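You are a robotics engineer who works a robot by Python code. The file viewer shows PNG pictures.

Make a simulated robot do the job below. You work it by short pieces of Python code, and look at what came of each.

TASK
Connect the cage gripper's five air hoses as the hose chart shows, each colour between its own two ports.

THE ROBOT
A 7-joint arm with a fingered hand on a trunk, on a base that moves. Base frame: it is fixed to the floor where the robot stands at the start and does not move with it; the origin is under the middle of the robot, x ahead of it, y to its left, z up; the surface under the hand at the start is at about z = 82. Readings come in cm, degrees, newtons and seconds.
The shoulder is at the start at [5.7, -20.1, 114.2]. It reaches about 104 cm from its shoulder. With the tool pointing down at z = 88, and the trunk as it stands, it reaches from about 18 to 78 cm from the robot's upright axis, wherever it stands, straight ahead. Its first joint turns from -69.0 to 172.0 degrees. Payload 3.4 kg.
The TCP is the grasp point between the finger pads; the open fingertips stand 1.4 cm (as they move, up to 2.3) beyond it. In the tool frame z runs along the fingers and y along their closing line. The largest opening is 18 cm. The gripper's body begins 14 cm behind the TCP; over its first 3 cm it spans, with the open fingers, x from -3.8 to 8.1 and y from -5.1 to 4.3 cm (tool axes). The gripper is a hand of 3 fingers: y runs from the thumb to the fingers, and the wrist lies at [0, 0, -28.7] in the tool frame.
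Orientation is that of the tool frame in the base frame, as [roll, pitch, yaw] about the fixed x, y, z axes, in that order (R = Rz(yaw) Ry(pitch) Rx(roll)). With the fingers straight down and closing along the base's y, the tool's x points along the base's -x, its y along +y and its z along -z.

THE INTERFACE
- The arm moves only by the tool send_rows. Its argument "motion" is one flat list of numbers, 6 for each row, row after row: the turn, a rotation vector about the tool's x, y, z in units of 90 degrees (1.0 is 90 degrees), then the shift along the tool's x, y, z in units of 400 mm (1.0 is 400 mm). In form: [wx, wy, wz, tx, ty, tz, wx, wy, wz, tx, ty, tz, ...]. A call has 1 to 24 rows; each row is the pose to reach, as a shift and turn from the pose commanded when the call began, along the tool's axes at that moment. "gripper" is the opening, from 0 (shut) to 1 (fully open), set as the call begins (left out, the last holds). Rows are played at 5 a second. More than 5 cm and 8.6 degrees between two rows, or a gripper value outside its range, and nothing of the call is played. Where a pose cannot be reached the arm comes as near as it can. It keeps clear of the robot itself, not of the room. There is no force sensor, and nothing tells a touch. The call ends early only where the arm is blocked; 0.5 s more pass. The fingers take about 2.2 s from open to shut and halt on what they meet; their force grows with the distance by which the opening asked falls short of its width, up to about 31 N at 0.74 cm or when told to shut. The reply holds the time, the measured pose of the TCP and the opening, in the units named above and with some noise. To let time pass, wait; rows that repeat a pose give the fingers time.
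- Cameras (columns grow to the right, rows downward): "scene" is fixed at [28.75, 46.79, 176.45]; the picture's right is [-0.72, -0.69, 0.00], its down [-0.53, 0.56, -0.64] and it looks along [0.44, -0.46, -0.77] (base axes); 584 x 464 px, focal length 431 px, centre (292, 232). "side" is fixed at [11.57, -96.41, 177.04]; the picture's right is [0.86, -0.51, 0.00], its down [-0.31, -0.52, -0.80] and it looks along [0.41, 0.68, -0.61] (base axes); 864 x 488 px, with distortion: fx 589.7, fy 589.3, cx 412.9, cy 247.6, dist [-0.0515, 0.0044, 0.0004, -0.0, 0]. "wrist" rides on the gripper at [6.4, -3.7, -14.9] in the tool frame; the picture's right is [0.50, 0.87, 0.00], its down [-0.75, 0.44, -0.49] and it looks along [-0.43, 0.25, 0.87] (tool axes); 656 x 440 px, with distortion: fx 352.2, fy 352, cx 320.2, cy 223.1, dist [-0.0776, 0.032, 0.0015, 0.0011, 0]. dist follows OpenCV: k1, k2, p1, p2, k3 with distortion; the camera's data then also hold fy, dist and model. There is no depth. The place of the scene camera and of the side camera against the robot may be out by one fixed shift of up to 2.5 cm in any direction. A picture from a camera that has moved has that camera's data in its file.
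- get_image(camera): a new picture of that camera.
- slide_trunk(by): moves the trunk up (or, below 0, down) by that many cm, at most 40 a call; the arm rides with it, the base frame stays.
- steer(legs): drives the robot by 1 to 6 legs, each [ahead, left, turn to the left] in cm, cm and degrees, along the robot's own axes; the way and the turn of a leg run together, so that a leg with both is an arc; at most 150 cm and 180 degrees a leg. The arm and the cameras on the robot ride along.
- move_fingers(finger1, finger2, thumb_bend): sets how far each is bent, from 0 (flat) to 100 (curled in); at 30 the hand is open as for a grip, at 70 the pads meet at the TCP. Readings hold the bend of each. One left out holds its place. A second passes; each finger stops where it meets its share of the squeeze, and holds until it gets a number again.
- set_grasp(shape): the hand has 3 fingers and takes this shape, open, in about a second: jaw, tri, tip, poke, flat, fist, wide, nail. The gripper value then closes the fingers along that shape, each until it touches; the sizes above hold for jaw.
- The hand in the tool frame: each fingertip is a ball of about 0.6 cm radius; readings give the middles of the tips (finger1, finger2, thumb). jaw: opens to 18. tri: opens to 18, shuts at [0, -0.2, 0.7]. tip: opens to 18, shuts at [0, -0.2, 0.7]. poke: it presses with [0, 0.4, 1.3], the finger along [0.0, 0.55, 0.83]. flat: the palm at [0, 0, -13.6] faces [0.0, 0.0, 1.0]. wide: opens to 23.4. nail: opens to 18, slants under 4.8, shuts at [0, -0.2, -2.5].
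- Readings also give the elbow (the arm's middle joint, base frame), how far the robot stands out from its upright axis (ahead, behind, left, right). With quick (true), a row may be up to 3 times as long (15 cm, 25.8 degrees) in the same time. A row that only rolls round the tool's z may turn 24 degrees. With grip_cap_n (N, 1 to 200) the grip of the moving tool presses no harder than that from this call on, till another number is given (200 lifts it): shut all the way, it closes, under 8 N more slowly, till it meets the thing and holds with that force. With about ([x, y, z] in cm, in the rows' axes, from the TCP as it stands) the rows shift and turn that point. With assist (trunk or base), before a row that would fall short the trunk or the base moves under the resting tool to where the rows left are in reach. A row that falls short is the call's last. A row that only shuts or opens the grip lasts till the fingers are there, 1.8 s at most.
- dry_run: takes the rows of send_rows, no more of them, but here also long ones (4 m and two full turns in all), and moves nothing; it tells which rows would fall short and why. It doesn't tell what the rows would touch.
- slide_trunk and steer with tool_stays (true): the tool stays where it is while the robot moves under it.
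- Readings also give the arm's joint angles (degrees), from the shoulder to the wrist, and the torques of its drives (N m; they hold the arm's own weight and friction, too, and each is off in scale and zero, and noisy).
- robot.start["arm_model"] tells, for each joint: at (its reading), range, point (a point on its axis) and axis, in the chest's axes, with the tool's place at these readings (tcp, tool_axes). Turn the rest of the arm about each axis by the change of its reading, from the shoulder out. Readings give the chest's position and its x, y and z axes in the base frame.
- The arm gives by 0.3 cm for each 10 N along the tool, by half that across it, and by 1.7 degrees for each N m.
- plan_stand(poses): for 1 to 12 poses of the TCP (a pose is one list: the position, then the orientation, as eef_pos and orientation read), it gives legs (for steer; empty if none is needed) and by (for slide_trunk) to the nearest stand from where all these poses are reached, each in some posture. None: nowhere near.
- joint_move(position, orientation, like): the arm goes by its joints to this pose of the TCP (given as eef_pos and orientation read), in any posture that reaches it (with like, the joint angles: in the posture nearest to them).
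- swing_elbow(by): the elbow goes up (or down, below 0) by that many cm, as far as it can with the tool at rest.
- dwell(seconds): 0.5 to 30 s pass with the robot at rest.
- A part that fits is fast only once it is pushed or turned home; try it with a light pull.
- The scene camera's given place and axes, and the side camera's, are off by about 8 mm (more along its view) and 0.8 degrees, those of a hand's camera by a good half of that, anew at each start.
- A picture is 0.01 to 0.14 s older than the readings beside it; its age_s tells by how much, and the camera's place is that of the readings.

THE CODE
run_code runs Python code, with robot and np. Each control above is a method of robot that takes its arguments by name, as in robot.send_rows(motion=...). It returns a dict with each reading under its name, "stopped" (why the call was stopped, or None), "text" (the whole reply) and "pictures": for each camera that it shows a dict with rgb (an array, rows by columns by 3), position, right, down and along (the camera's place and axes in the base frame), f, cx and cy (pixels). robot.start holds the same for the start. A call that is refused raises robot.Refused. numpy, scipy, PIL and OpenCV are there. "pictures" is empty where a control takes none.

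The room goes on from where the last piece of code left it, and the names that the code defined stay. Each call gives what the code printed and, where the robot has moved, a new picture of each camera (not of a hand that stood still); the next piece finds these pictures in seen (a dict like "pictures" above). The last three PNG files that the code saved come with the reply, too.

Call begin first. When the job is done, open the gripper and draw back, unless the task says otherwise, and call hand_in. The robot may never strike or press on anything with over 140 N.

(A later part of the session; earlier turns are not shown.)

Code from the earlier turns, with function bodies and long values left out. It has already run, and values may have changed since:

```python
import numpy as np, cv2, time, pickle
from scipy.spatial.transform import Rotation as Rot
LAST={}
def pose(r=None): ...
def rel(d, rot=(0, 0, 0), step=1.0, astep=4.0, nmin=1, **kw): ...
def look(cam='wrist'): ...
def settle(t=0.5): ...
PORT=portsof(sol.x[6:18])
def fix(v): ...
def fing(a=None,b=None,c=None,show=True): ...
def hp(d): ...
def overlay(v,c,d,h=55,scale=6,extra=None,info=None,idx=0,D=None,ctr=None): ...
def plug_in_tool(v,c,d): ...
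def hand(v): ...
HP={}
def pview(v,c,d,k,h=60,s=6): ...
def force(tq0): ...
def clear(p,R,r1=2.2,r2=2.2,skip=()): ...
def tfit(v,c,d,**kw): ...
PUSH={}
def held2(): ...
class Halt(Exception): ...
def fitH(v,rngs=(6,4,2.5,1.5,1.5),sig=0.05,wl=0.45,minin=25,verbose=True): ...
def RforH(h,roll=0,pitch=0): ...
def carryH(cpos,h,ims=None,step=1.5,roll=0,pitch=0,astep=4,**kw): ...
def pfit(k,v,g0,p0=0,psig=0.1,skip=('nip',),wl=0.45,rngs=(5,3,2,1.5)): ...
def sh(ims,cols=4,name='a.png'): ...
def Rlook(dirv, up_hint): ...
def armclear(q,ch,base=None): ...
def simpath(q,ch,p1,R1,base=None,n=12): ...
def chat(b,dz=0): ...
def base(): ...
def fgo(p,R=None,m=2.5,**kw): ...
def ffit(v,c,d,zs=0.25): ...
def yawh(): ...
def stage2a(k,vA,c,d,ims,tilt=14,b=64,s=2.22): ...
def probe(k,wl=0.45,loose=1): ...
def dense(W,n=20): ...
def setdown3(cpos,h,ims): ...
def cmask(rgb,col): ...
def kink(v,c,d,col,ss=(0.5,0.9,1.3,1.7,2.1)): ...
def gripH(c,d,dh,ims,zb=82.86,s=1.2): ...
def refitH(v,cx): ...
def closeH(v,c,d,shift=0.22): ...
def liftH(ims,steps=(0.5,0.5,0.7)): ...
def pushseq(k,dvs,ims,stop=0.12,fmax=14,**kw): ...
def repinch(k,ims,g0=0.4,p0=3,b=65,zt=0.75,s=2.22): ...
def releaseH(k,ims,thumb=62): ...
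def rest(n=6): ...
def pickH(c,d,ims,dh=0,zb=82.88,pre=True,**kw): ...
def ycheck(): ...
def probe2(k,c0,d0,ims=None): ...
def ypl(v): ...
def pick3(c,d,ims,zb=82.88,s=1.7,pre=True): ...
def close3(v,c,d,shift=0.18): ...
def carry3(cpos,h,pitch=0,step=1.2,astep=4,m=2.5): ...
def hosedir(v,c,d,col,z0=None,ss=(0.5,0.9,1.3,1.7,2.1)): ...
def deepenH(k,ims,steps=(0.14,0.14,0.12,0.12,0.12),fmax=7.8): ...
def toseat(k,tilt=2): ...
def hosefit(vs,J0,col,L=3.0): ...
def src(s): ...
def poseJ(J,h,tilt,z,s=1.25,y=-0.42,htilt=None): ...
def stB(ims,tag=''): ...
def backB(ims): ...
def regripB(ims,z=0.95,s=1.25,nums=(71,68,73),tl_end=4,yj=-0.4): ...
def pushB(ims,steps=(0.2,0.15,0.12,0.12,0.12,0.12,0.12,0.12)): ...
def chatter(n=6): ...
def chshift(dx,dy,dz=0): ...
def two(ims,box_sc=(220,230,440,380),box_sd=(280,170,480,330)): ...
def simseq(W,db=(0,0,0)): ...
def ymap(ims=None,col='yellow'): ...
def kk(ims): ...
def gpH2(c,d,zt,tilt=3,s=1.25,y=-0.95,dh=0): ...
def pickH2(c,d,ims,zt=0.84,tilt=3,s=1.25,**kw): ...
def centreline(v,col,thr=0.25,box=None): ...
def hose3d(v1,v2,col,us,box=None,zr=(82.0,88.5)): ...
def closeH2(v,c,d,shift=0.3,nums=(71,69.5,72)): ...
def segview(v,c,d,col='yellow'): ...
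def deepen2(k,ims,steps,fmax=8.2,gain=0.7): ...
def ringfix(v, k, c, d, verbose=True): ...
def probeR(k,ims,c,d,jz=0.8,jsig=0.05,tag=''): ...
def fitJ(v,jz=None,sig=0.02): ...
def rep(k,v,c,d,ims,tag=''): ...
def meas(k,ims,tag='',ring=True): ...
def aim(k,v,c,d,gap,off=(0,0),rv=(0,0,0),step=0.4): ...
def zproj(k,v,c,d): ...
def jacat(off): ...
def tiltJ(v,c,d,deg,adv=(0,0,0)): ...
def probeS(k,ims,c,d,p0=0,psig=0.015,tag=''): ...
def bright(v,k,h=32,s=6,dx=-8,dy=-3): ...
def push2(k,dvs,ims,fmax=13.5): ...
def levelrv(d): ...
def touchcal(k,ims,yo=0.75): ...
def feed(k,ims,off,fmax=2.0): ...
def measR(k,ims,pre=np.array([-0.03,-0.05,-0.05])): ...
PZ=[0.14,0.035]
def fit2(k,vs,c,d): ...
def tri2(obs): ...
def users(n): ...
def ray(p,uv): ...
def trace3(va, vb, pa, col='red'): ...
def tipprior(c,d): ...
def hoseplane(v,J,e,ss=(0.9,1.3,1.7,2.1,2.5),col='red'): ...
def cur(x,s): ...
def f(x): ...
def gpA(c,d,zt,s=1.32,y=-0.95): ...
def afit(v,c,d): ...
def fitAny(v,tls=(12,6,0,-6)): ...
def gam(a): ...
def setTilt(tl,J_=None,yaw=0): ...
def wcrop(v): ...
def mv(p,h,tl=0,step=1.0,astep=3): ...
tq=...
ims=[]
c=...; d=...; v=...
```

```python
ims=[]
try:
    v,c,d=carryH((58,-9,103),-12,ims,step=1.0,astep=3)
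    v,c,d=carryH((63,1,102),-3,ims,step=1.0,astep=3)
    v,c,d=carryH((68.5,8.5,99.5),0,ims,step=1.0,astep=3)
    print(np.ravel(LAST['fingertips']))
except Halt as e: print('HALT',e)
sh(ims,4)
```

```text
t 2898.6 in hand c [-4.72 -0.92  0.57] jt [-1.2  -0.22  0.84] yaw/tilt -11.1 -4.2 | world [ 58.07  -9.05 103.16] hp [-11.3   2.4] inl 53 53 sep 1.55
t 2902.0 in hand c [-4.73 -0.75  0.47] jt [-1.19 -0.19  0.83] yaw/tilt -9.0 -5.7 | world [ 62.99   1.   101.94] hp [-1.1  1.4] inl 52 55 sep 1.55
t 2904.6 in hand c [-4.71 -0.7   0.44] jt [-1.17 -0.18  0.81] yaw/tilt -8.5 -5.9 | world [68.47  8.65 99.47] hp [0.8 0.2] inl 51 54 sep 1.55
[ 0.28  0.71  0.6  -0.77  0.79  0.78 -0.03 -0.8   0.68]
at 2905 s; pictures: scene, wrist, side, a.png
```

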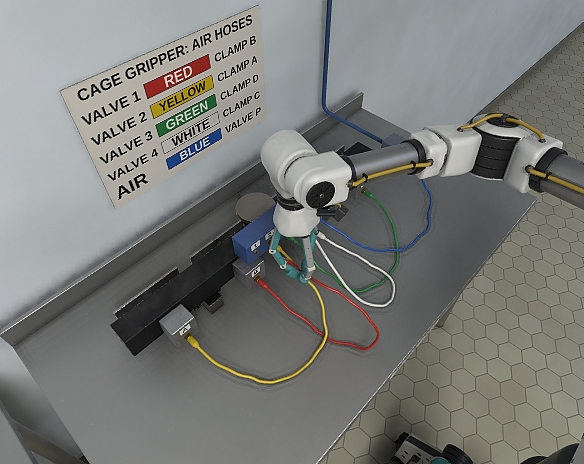

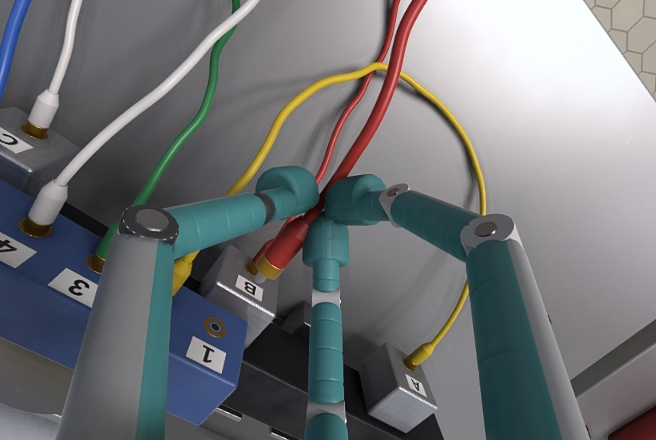

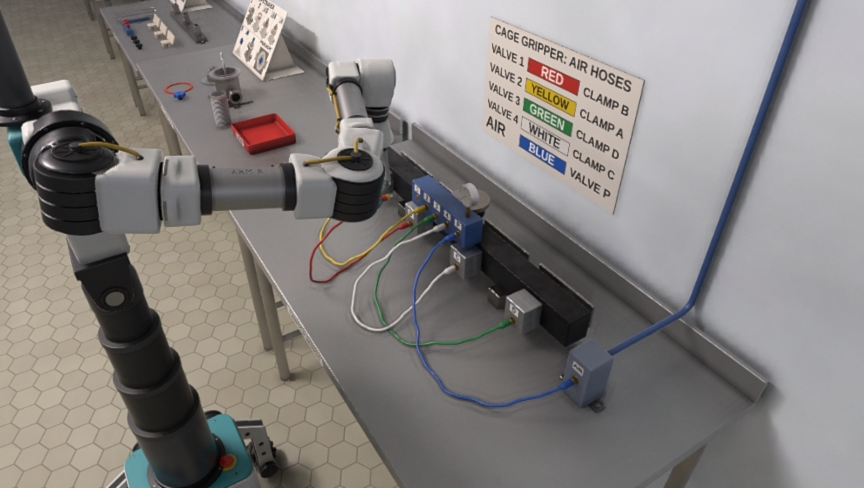

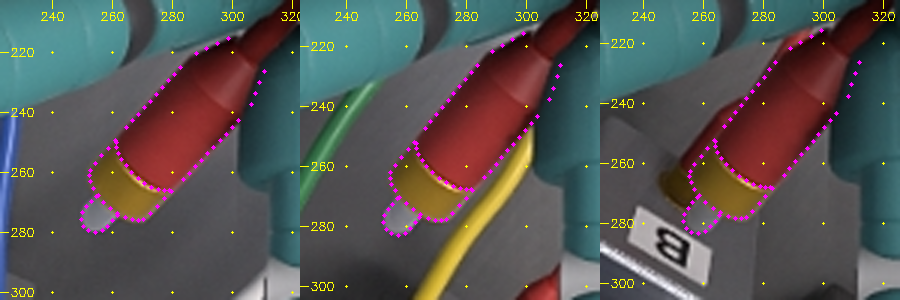

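```python
ims=[]
for pt in (0,2,4):
    R=RforH(0,0,pt); p=PORT['1']-[0.4,0,0]-R@HP['c']; print(pt,clear(p,R))
try:
    v,c,d=carryH((72,9.7,95.8),0,ims,step=0.8,astep=3,pitch=1)
    PUSH['tq0']=np.array(LAST['joint torques'])
    v,c,d=meas('1',ims)
except Halt as e: print('HALT',e)
sh(ims,2); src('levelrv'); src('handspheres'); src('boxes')
```

```text
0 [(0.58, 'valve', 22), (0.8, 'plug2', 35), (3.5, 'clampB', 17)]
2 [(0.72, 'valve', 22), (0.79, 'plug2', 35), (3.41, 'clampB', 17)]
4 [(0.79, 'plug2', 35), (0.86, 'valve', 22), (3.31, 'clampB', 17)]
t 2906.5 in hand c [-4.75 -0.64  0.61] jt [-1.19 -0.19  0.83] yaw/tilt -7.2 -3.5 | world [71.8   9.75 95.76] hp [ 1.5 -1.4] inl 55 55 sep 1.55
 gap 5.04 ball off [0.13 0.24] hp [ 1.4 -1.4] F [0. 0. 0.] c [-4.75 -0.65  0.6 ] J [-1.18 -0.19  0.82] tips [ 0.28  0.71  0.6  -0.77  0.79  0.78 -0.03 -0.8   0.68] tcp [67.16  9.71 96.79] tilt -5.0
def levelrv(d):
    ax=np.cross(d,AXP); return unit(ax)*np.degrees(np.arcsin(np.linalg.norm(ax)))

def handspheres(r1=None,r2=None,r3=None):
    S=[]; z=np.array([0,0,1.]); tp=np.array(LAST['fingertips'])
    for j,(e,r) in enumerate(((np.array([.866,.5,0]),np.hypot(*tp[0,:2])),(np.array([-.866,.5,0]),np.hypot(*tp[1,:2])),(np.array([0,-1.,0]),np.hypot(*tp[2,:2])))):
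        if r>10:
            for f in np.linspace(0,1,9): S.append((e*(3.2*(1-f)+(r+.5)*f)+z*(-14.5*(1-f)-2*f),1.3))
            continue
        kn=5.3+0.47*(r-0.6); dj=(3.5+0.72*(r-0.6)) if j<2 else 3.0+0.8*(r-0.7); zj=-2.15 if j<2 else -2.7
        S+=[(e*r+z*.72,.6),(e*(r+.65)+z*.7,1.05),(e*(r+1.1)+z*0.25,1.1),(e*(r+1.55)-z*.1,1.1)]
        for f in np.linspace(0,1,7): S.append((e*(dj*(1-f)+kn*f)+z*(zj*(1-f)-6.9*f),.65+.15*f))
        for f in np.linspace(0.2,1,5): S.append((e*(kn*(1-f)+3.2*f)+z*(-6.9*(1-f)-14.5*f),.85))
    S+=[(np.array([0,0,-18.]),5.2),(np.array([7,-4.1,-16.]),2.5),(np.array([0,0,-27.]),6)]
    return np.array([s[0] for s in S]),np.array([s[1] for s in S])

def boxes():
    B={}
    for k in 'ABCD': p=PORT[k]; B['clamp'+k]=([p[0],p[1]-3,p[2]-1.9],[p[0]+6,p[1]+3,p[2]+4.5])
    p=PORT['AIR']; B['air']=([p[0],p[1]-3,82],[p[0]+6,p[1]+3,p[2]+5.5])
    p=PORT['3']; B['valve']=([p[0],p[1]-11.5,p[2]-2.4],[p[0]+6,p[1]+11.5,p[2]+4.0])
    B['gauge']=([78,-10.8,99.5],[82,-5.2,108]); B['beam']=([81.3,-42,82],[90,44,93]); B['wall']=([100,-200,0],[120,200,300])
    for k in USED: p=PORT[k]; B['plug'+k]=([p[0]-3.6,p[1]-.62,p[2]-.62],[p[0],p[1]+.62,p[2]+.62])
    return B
at 2907 s; pictures: scene, wrist, side, a.png
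```

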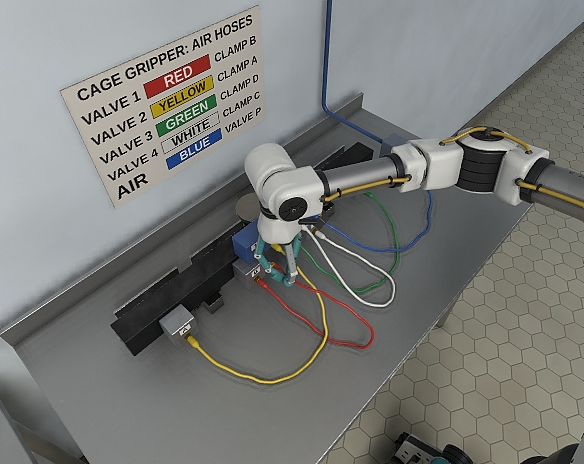

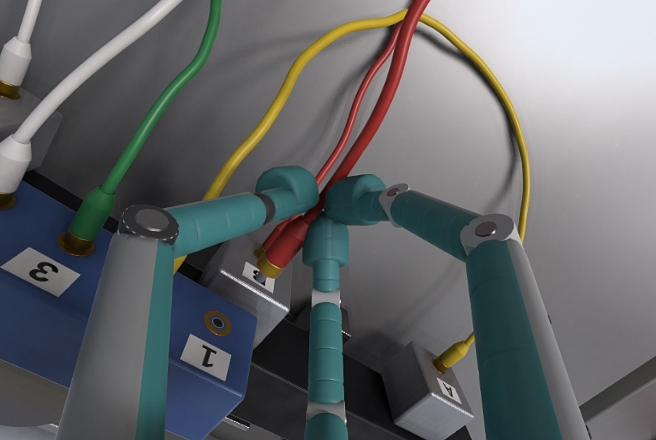

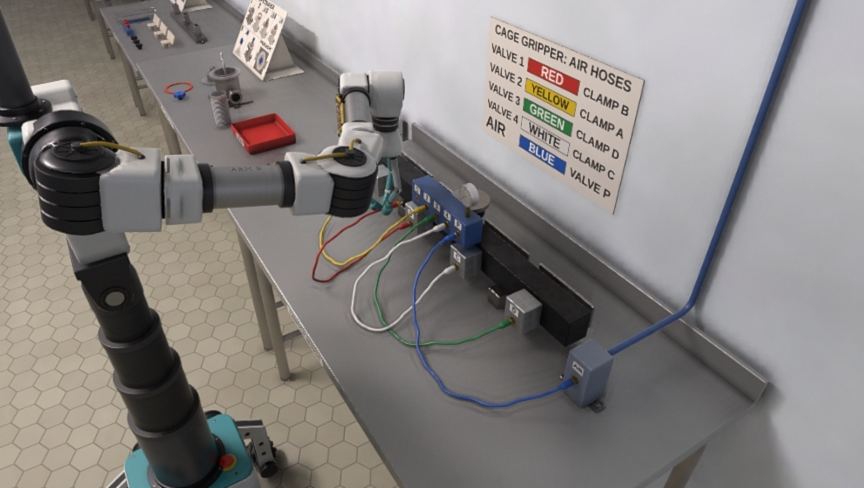

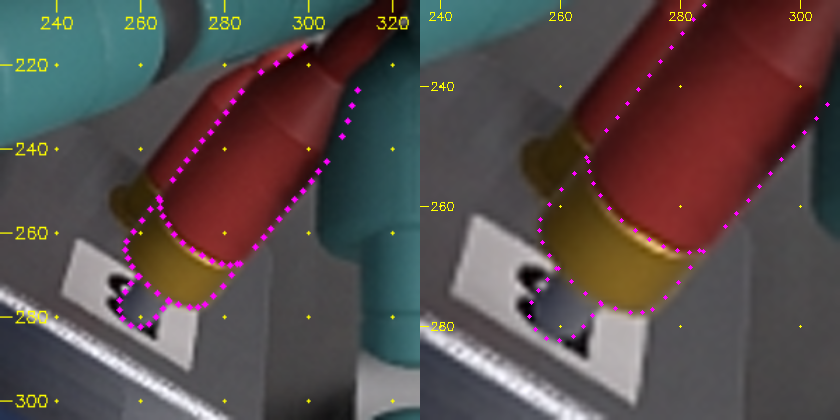

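```python
ims=[]
try:
    v,c,d,bias=touchcal('1',ims,yo=0.62)
except Halt as e: print('HALT',e)
sh(ims,4)
```

```text
gap 5.08 ball off [0.12 0.24] hp [ 1.5 -1.2] F [0. 0. 0.] c [-4.74 -0.65  0.59] J [-1.18 -0.19  0.82] tips [ 0.28  0.71  0.6  -0.77  0.79  0.78 -0.03 -0.8   0.68] tcp [67.13  9.7  96.78] tilt -5.0
 gap 2.27 ball off [ 0.61 -0.06] hp [ 0.1 -0.7] F [ 0.5 -0.4  0.3] c [-4.74 -0.62  0.63] J [-1.17 -0.19  0.82] tips [ 0.28  0.71  0.6  -0.77  0.79  0.78 -0.03 -0.8   0.68] tcp [69.92 10.33 96.42] tilt -3.9
 gap 1.56 ball off [0.64 0.01] hp [-0.1 -0.5] F [0. 0. 0.] c [-4.74 -0.63  0.62] J [-1.17 -0.18  0.82] tips [ 0.28  0.71  0.6  -0.77  0.79  0.78 -0.03 -0.8   0.68] tcp [70.64 10.36 96.48] tilt -3.8
 gap 1.43 ball off [ 0.7 -0. ] hp [ 0.1 -0.7] F [-0.1  0.   0.4] c [-4.74 -0.62  0.64] J [-1.17 -0.19  0.82] tips [ 0.28  0.71  0.6  -0.77  0.79  0.78 -0.03 -0.8   0.68] tcp [70.76 10.41 96.48] tilt -3.8
 gap 1.25 ball off [ 0.67 -0.04] hp [ 0.2 -0.6] F [-0.1  0.3  0.3] c [-4.73 -0.62  0.63] J [-1.16 -0.19  0.82] tips [ 0.28  0.71  0.6  -0.77  0.79  0.78 -0.03 -0.8   0.68] tcp [70.96 10.38 96.43] tilt -3.8
 gap 1.15 ball off [ 0.7  -0.03] hp [ 0.2 -0.9] F [0.  0.  0.2] c [-4.73 -0.62  0.65] J [-1.16 -0.19  0.83] tips [ 0.28  0.71  0.6  -0.77  0.79  0.78 -0.03 -0.8   0.68] tcp [71.05 10.41 96.46] tilt -3.8
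 gap 1.08 ball off [ 0.71 -0.11] hp [ 0.4 -1.4] F [-0.   0.2  0.4] c [-4.74 -0.61  0.68] J [-1.16 -0.2   0.83] tips [ 0.28  0.71  0.6  -0.77  0.79  0.78 -0.03 -0.8   0.68] tcp [71.12 10.41 96.42] tilt -3.8
 gap 0.97 ball off [0.7  0.02] hp [ 0.4 -1. ] F [-0.1  0.3  0.4] c [-4.73 -0.61  0.65] J [-1.16 -0.2   0.83] tips [ 0.28  0.71  0.6  -0.77  0.79  0.78 -0.03 -0.8   0.68] tcp [71.23 10.4  96.52] tilt -3.8
 gap 0.98 ball off [0.69 0.07] hp [ 0. -1.] F [ 2.4  0.2 -0. ] c [-4.67 -0.63  0.65] J [-1.1  -0.19  0.83] tips [ 0.28  0.71  0.6  -0.77  0.79  0.78 -0.03 -0.8   0.68] tcp [71.28 10.42 96.57] tilt -3.9
bias (true-est) [-0.055 -0.023  0.085] [(1.37, 'valve', 22), (1.81, 'plug2', 35)]
at 2925 s; pictures: scene, wrist, side, a.png
```

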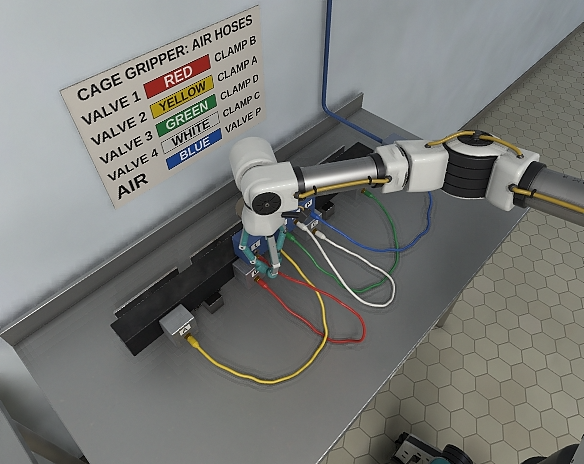

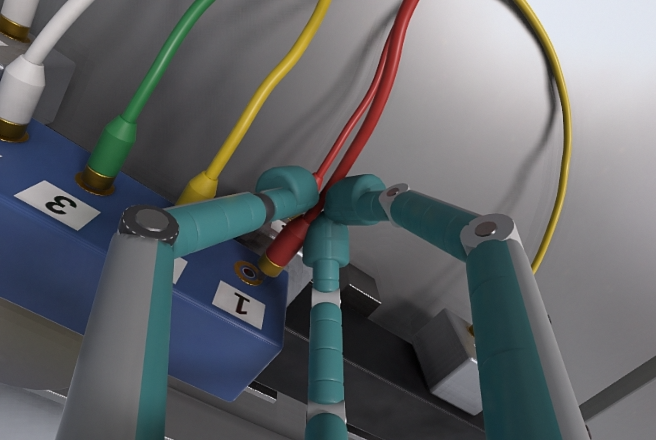

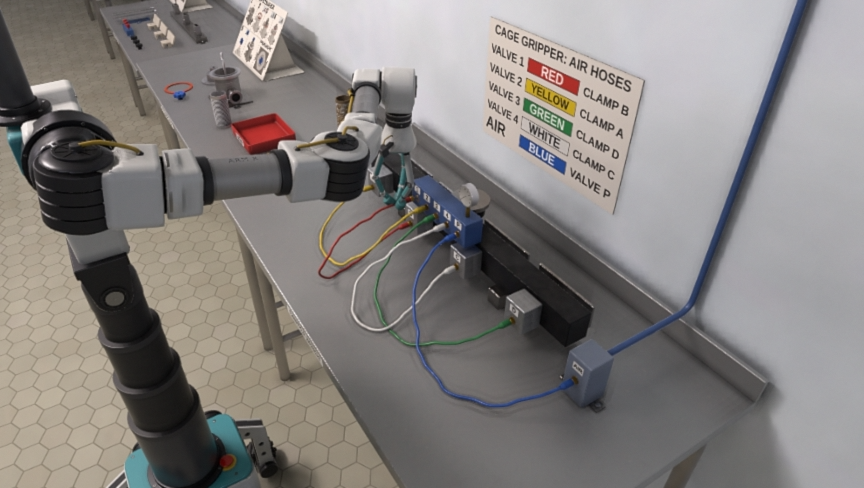

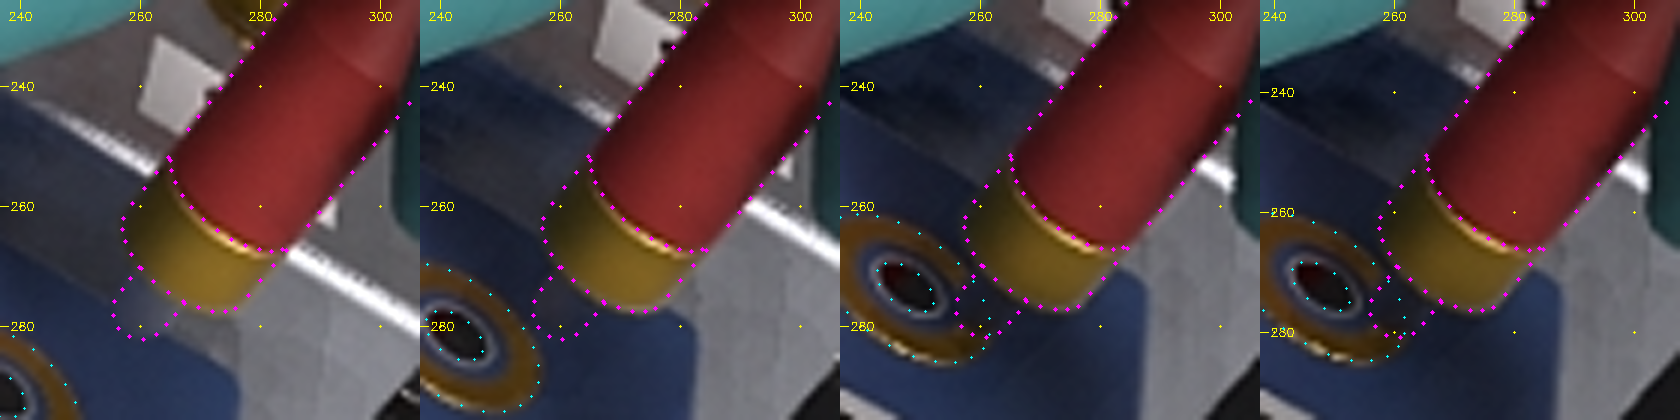

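```python
ims=[]
try:
    v,c,d=feed('1',ims,(0.03,-0.12))
except Halt as e: print('HALT',e)
sh(ims,5)
```

```text
gap 1.47 ball off [0.67 0.06] hp [ 0.2 -1.3] F [-0.4  0.5  0.7] c [-4.73 -0.62  0.68] J [-1.16 -0.19  0.83] tips [ 0.28  0.71  0.6  -0.77  0.79  0.78 -0.03 -0.8   0.68] tcp [70.74 10.38 96.59] tilt -3.8
 gap 1.33 ball off [ 0.05 -0.25] hp [-0.1 -1.9] F [-0.3  0.5  0.7] c [-4.72 -0.62  0.71] J [-1.15 -0.18  0.82] tips [ 0.28  0.71  0.6  -0.77  0.79  0.78 -0.03 -0.8   0.68] tcp [70.89  9.77 96.32] tilt -3.8
 gap 1.00 ball off [ 0.03 -0.24] hp [ 0.6 -3.2] F [-0.2  0.5  0.4] c [-4.75 -0.59  0.79] J [-1.17 -0.19  0.83] tips [ 0.28  0.71  0.6  -0.77  0.79  0.78  0.04 -0.87  0.83] tcp [71.2   9.7  96.42] tilt -3.8
 gap 0.90 ball off [ 0.04 -0.11] hp [ 0.5 -2.9] F [ 0.9 -0.3 -0. ] c [-4.74 -0.61  0.77] J [-1.16 -0.2   0.82] tips [ 0.28  0.71  0.6  -0.77  0.79  0.78  0.04 -0.87  0.83] tcp [71.31  9.74 96.53] tilt -3.8
      on-axis gap 0.97, y 0.01
 gap 0.89 ball off [ 0.03 -0.05] hp [ 1.5 -2.6] F [ 1.8 -0.   0.3] c [-4.72 -0.53  0.75] J [-1.14 -0.19  0.82] tips [ 0.28  0.71  0.6  -0.77  0.79  0.78  0.04 -0.87  0.83] tcp [71.34  9.63 96.57] tilt -3.8
      on-axis gap 0.92, y 0.02
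 gap 0.77 ball off [ 0.05 -0.12] hp [ 0.3 -3.5] F [ 3.  0. -0.] c [-4.69 -0.61  0.8 ] J [-1.12 -0.2   0.82] tips [ 0.28  0.71  0.6  -0.77  0.79  0.78  0.04 -0.87  0.83] tcp [71.48  9.76 96.57] tilt -3.9
      on-axis gap 0.85, y 0.02
at 2939 s; pictures: scene, wrist, side
```

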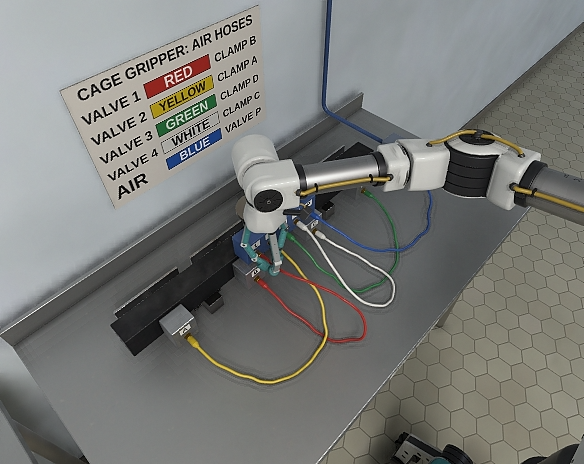

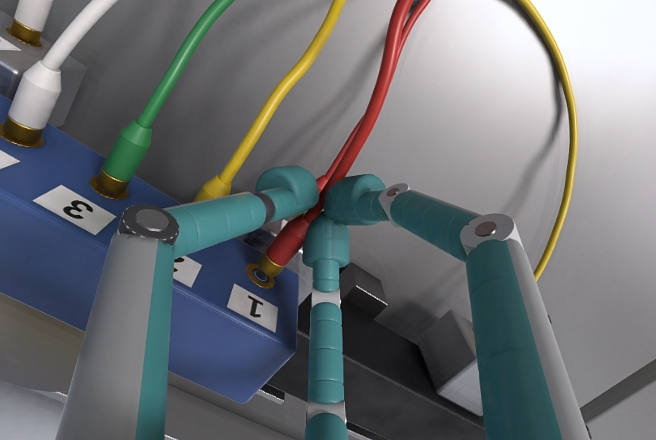

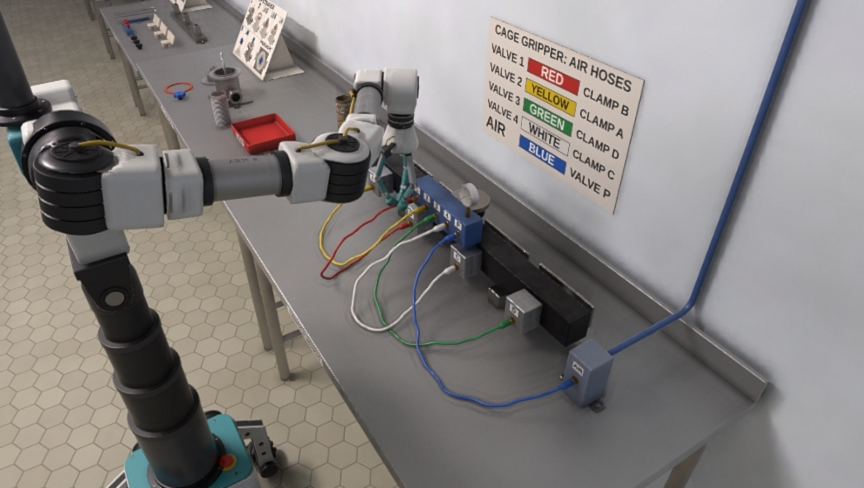

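```python
ims=[]
try:
    for i in range(3):
        Fp=PUSH['F']; tp0=np.array(LAST['fingertips'])
        rel([0.14,0,-0.03],step=0.25); settle(); v,c,d=measR('1',ims)
        if PUSH['F']>7.8 or np.abs(PUSH['hp']).max()>5 or PUSH['F']<Fp+0.5 or np.abs(np.array(LAST['fingertips'])-tp0).max()>0.2: break
except Halt as e: print('HALT',e)
sh(ims,3)
```

```text
ringfix 1.11 px [ 0.  -1.6] 45
 gap 0.68 ball off [ 0.05 -0.14] hp [ 0.6 -2.7] F [ 4.2 -0.   0.1] c [-4.66 -0.59  0.76] J [-1.08 -0.19  0.82] tips [ 0.28  0.71  0.6  -0.81  0.78  0.83  0.08 -0.81  0.79] tcp [71.61  9.74 96.49] tilt -3.9
      on-axis gap 0.76, y 0.01
ringfix 1.13 px [ 1.4 -0.4] 44
 gap 0.64 ball off [ 0.05 -0.12] hp [-0.  -1.8] F [ 5.3 -0.1 -0.1] c [-4.62 -0.62  0.69] J [-1.05 -0.18  0.82] tips [ 0.28  0.71  0.6  -0.81  0.78  0.83  0.08 -0.81  0.79] tcp [71.68  9.77 96.44] tilt -4.0
      on-axis gap 0.72, y 0.02
ringfix 1.13 px [-0.6 -0.6] 39
 gap 0.63 ball off [0.01 0.01] hp [ 0.1 -1.2] F [ 6.8 -0.1 -0.6] c [-4.57 -0.59  0.65] J [-1.   -0.16  0.83] tips [ 0.32  0.67  0.65 -0.81  0.78  0.83  0.08 -0.81  0.79] tcp [71.75  9.7  96.52] tilt -4.1
      on-axis gap 0.62, y 0.01
at 2942 s; pictures: scene, wrist, side, a.png
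```

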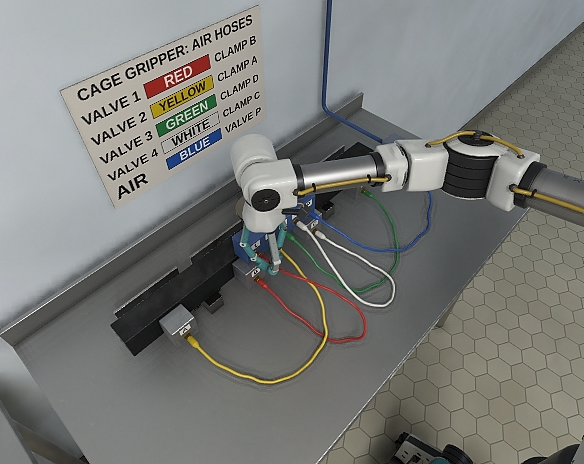

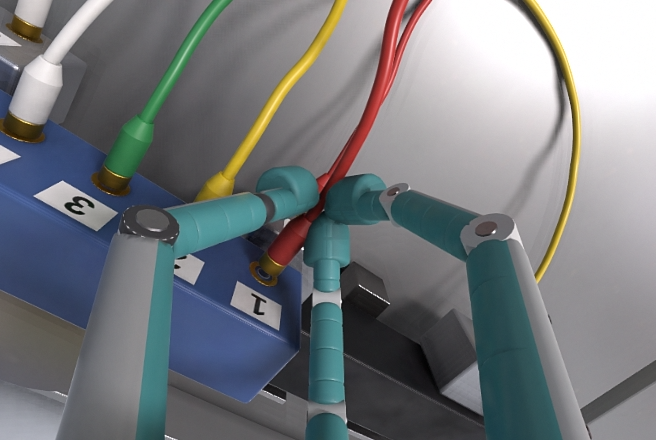

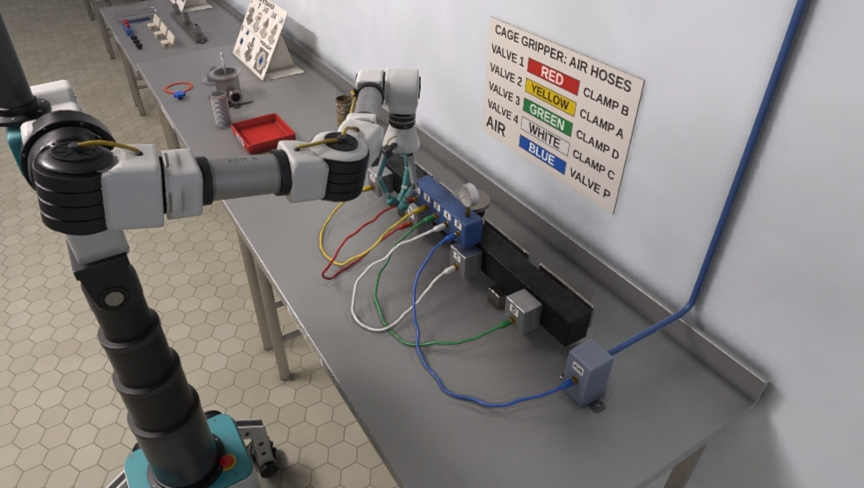

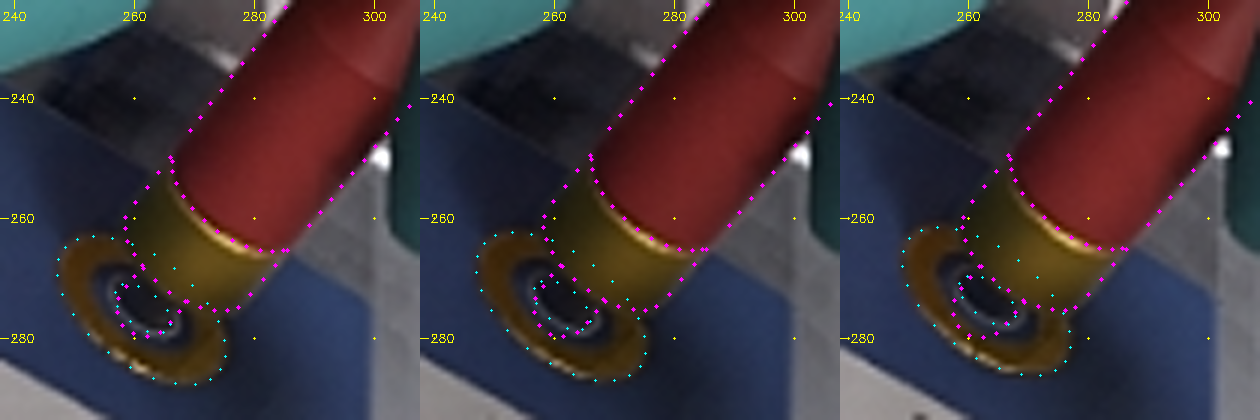

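```python
ims=[]
try:
    for i in range(3):
        Fp=PUSH['F']; tp0=np.array(LAST['fingertips'])
        rel([0.13,0,0],step=0.25); settle(); v,c,d=measR('1',ims)
        if np.abs(PUSH['hp']).max()>3.5 or PUSH['F']<Fp+0.5 or np.abs(np.array(LAST['fingertips'])-tp0).max()>0.2: break
    print(clear(*pose()))
except Halt as e: print('HALT',e)
sh(ims,3)
```

```text
ringfix 1.11 px [-0.8 -0.6] 38
 gap 0.53 ball off [ 0.04 -0.13] hp [-0.  -0.8] F [7.4 0.1 0. ] c [-4.51 -0.58  0.62] J [-0.95 -0.14  0.82] tips [ 0.32  0.67  0.65 -0.81  0.78  0.83  0.08 -0.81  0.79] tcp [71.89  9.73 96.35] tilt -4.1
      on-axis gap 0.62, y 0.00
ringfix 1.02 px [-0.2 -1. ] 26
 gap 0.50 ball off [-0.   -0.03] hp [ 5.5 -0.2] F [7.9 0.4 0.1] c [-4.44 -0.67  0.58] J [-0.85 -0.57  0.82] tips [ 0.39  0.57  0.67 -0.8   0.32  0.88 -0.01 -0.94  0.97] tcp [71.99  9.72 96.39] tilt -4.1
      on-axis gap 0.52, y -0.01
[(0.67, 'plug2', 35), (0.67, 'valve', 22), (3.54, 'clampB', 17)]
at 2945 s; pictures: scene, wrist, side, a.png
```

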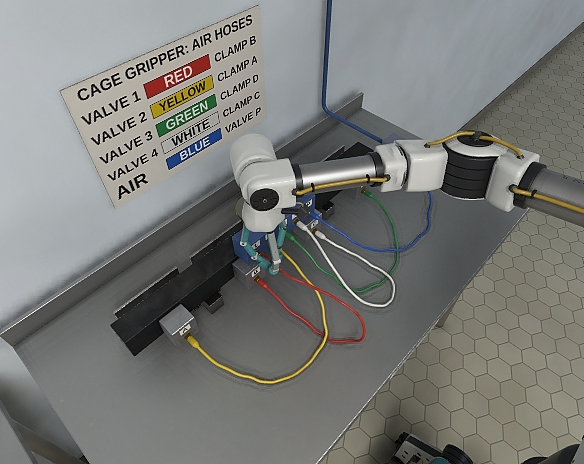

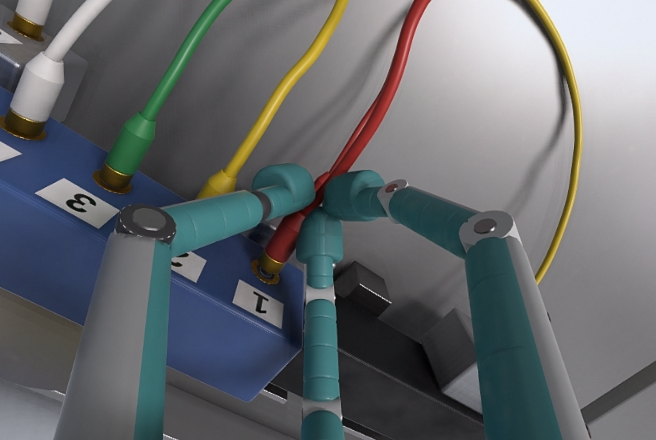

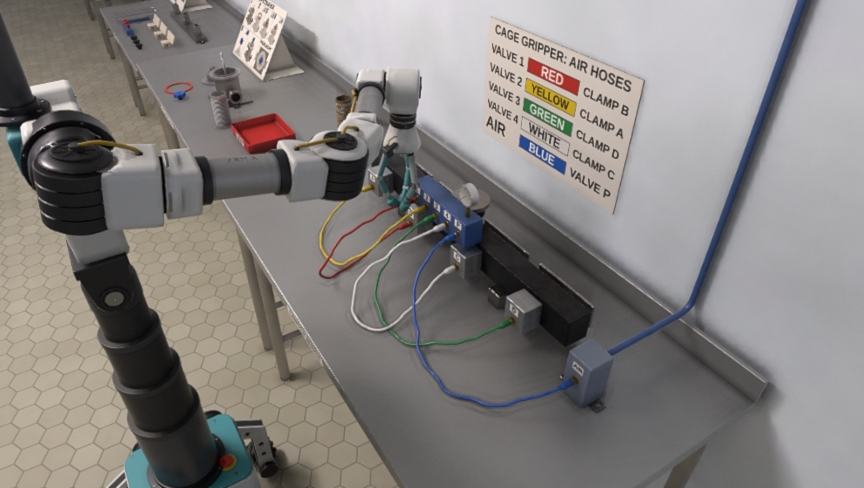

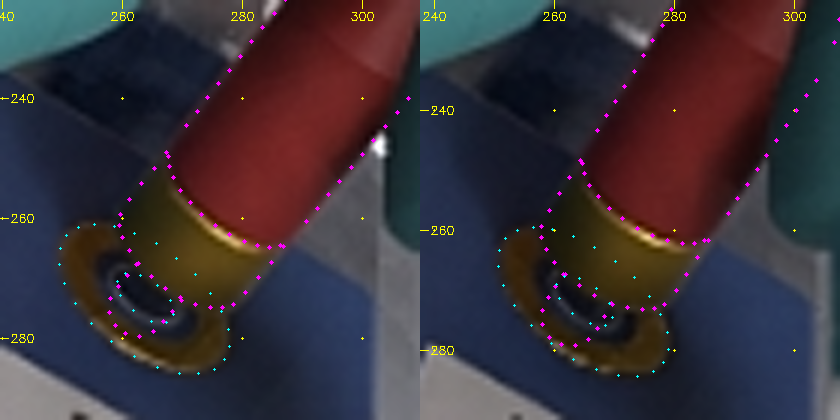

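```python
ims=[]; k='1'
try:
    for i in range(4):
        F=force(PUSH['tq0'])[:3]; print(F,np.ravel(LAST['fingertips']))
        if F[0]<1.4: break
        rel([-min(0.35,(F[0]-0.6)/11),0.04,0],step=0.25); settle()
    v,c,d=probeS(k,ims,c,d,p0=0,psig=0.05)
    fing(69,68,68); fing(68,67,64.5); settle()
    v,c,d=probeS(k,ims,c,d,p0=4,psig=0.05)
except Halt as e: print('HALT',e)
sh(ims,3)
```

```text
[7.947 0.439 0.14 ] [ 0.39  0.57  0.67 -0.8   0.32  0.88 -0.01 -0.94  0.97]
[ 1.146 -0.54  -0.32 ] [ 0.53  0.3   0.55 -0.47  0.27  0.73 -0.01 -0.69  0.75]
     cands [(np.float64(0.56), 43), (np.float64(0.06), 32), (np.float64(-0.19), 38)]
 gap 0.56 hp [3.9 5. ] F [ 1.1 -0.5 -0.3] J [-0.86 -0.45  1.26] inl 43 45 tips [ 0.53  0.3   0.55 -0.47  0.27  0.73 -0.01 -0.69  0.75] tcp [71.96  9.74 96.47] (0.85, 'valve', 22)
(69, 68, 68) [[0.71, 0.39, 0.72], [-0.98, 0.63, 0.71], [0.04, -1.13, 0.83]] [69.0, 68.0, 68.0] None
(68, 67, 64.5) [[0.86, 0.56, 0.66], [-1.11, 0.73, 0.76], [0.07, -1.93, 0.81]] [68.0, 67.0, 64.0] None
     cands [(np.float64(0.52), 50), (np.float64(0.52), 50), (np.float64(0.05), 35)]
 gap 0.52 hp [2.6 6.1] F [ 0.  -0.2  0.1] J [-0.9  -0.34  1.28] inl 50 53 tips [ 0.86  0.56  0.66 -1.11  0.73  0.76  0.07 -1.93  0.81] tcp [71.97  9.71 96.42] (-0.0, 'plug2', 35)
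at 2950 s; pictures: scene, wrist, side, a.png
```

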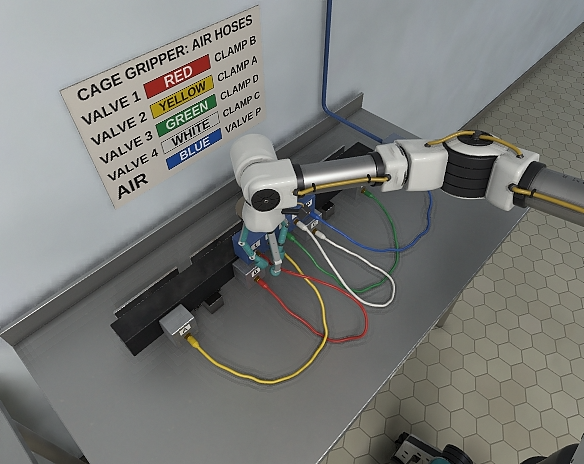

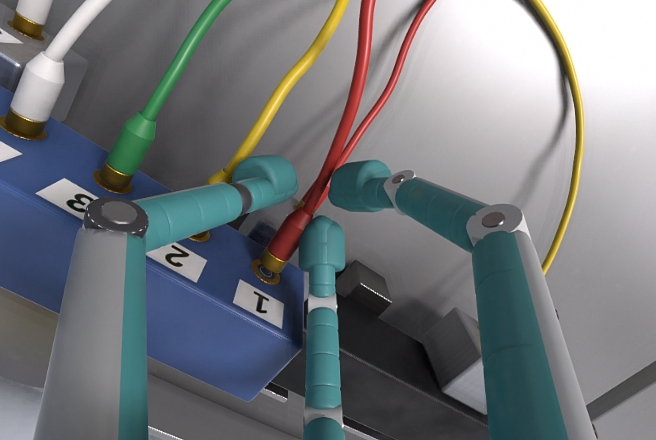

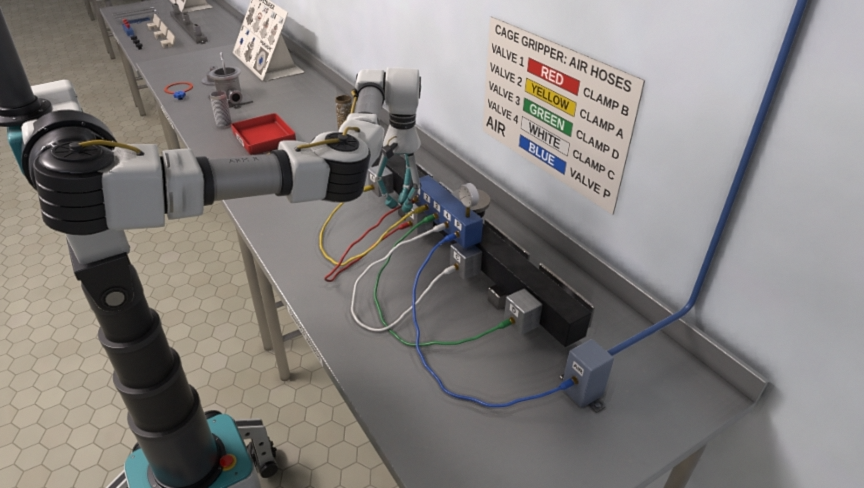

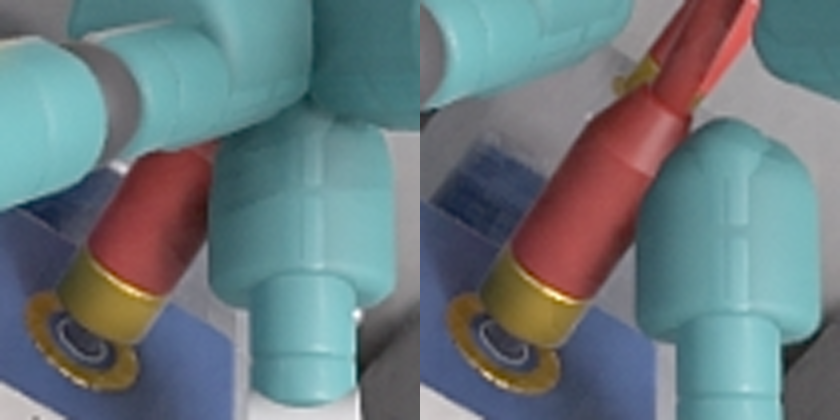

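```python
ims=[]; PZ[:]=[0.1,0.025]
try:
    rel([-0.4,0,0.8],step=0.4); rel([-1.5,0,2.5],step=1.0); rest()
    v,c,d=probeS(k,ims,c,d,p0=5,psig=0.04); vA=v; ims[-1]=pview(v,c,d,k,45,4)
    v,c,d=stage2a(k,vA,c,d,ims,tilt=14,b=65)
    rest(); v=fix(look())
    c_,d_=pfit(k,v,0.5,6); ims.append(pview(v,c_,d_,k,45,4))
    v=ringfix(v,k,c_,d_); c_,d_=pfit(k,v,0.5,6); ims.append(pview(v,c_,d_,k,45,4)); print(pose()[0],hand(v)[0])
except Halt as e: print('HALT',e)
sh(ims[:4]+ims[4:5]+ims[:3] if len(ims)==5 else ims,4)
```

```text
cands [(np.float64(0.53), 58), (np.float64(0.09), 41), (np.float64(0.05), 40)]
 gap 0.53 hp [2.6 5.5] F [-0.  -0.1 -0.7] J [-3.07 -0.51  4.44] inl 58 60 tips [ 0.86  0.56  0.66 -1.11  0.73  0.76  0.07 -1.93  0.81] tcp [70.01  9.66 99.76] (3.39, 'plug2', 33)
(65, 65, 0) [[1.56, 0.96, 0.71], [-1.58, 0.83, 0.72], [-0.1, -12.23, -0.61]] [65.0, 65.0, 26.0] None
gap 0.60 off [-0.09  0.03] hp [2.7 3.5] inl 81 92 c [0.28 2.69 3.17] at y=.62 [0.18 0.62 2.78]
clear [(0.1, 'plug2', 19), (0.89, 'valve', 3), (3.37, 'clampB', 1)]
gap 0.50 off [-0.04 -0.07] hp [2.8 5.1] inl 103 110 c [0.09 2.91 1.85] at y=.62 [-0.01  0.62  1.5 ]
clear [(-0.33, 'plug2', 19), (0.79, 'valve', 3), (2.6, 'clampB', 1)]
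gap 0.54 off [-0.06 -0.02] hp [2.9 3.9] inl 114 120 c [0.08 2.76 1.09] at y=.62 [-0.04  0.62  0.71]
[-0.37   0.118  0.581] [[1.56, 0.96, 0.71], [-1.58, 0.83, 0.72], [-0.02, -13.77, -1.5]]
gap 0.46 off [-0.09 -0.05] hp [3.1 5.1] inl 59 60 c [0.06 2.81 1.15] at y=.62 [-0.06  0.62  0.8 ]
ringfix 1.25 px [0.8 1.2] 31
gap 0.53 off [-0.05 -0.08] hp [3.2 5.2] inl 59 60 c [0.07 2.81 1.13] at y=.62 [-0.06  0.62  0.79]
[73.36  9.57 95.83] [73.402  9.545 95.863]
at 2965 s; pictures: scene, wrist, side, a.png
```

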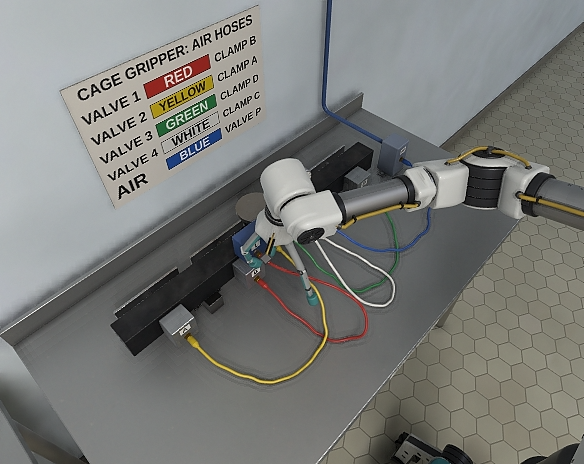

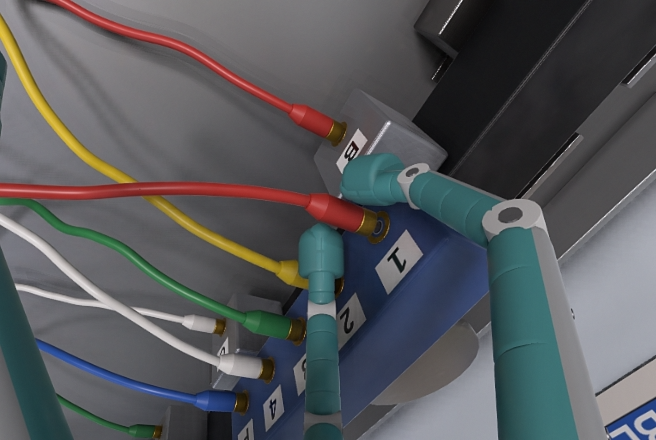

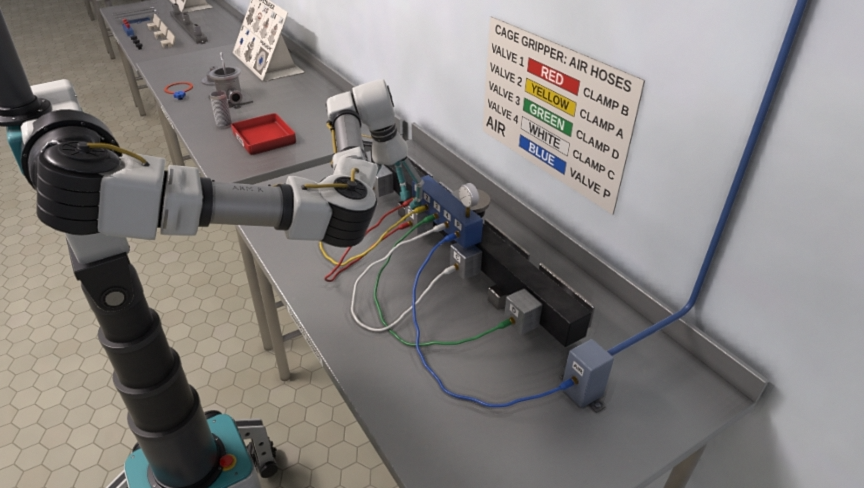

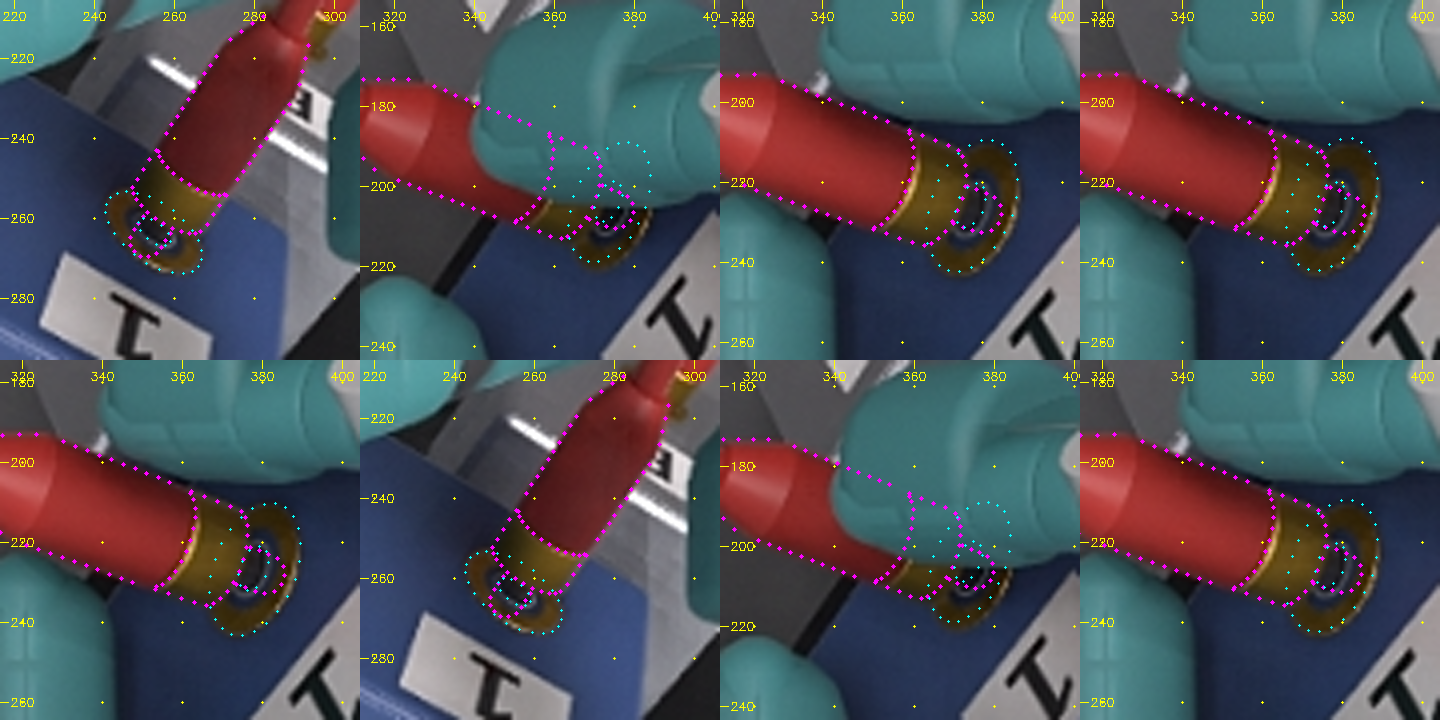

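```python
ims=[]
def pstate(v,c,d):
    ct,dt=plug_in_tool(v,c,d); ym=v['tips'][:2,1].mean(); g=ct+dt*(ym-ct[1])/dt[1]; return ct[1]-ym,g[2],hp(d)
def push3(k,v,c,d,dxs,ims,fmax=14,zc=0.14):
    Fp=PUSH['F']
    for dx in dxs:
        s_,pz,(yw,pt)=pstate(v,c,d)
        dv=[dx,float(np.clip(0.02*(yw-1.2),-0.06,0.05)),float(np.clip(zc*dx+0.02*(pt-0.8),0,0.16))]; print(np.round(dv,2),end=' ')
        rel(dv,step=0.25); settle(); v,c,d=probe(k); ims.append(bright(v,k)); s_,pz,(yw,pt)=pstate(v,c,d)
        if not held2(): print('grip changed'); break
        if PUSH['F']>fmax or s_<1.8 or PUSH['F']<Fp-0.4 or not 0.56<pz<1.0 or yw<-2.5: print('stop'); break
        Fp=PUSH['F']
    return v,c,d
try:
    rel([-0.05,-0.02,-0.05],step=0.2); rest()
    PUSH['tq0']=np.array(LAST['joint torques']); fing(70,70); settle(); v,c,d=probe(k); ims.append(bright(v,k))
    if not held2(): raise Halt('no pinch')
    v,c,d=push3(k,v,c,d,[0.35,0.4,0.35],ims)
except Halt as e: print('HALT',e)
sh(ims,4)
```

```text
(70, 70, None) [[1.0, 0.45, 0.89], [-1.01, 0.38, 1.05], [-0.02, -13.77, -1.5]] [68.0, 68.0, 2.0] None
gap 0.50 inl 27 off [-0.04 -0.05] hp [1.6 4.8] F [-3.5  0.1 -1.2] tips [ 1.    0.45  0.89 -1.01  0.38  1.05] s 2.31 piv [0.02 0.78] tcp [73.49  9.53 95.93]
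[0.35 0.01 0.13] gap 0.51 inl 28 off [-0.11 -0.07] hp [2.5 5.1] F [ 0.7 -0.2  0.5] tips [ 0.96  0.22  0.92 -1.    0.21  0.88] s 2.31 piv [0.02 0.75] tcp [73.69  9.43 95.93]
[0.4  0.03 0.14] gap 0.47 inl 28 off [-0.08 -0.06] hp [3.2 4.6] F [3.8 0.4 1.1] tips [ 1.06  0.05  0.87 -1.08 -0.03  0.91] s 2.24 piv [-0.05  0.73] tcp [74.    9.51 95.99]
[0.35 0.04 0.12] gap 0.42 inl 28 off [-0.14 -0.  ] hp [2.9 0.9] F [6.7 0.6 0.8] tips [ 0.98 -0.14  0.78 -1.1  -0.25  0.93] s 2.18 piv [-0.08  0.7 ] tcp [74.29  9.49 96.21]
at 2972 s; pictures: scene, wrist, side, a.png
```

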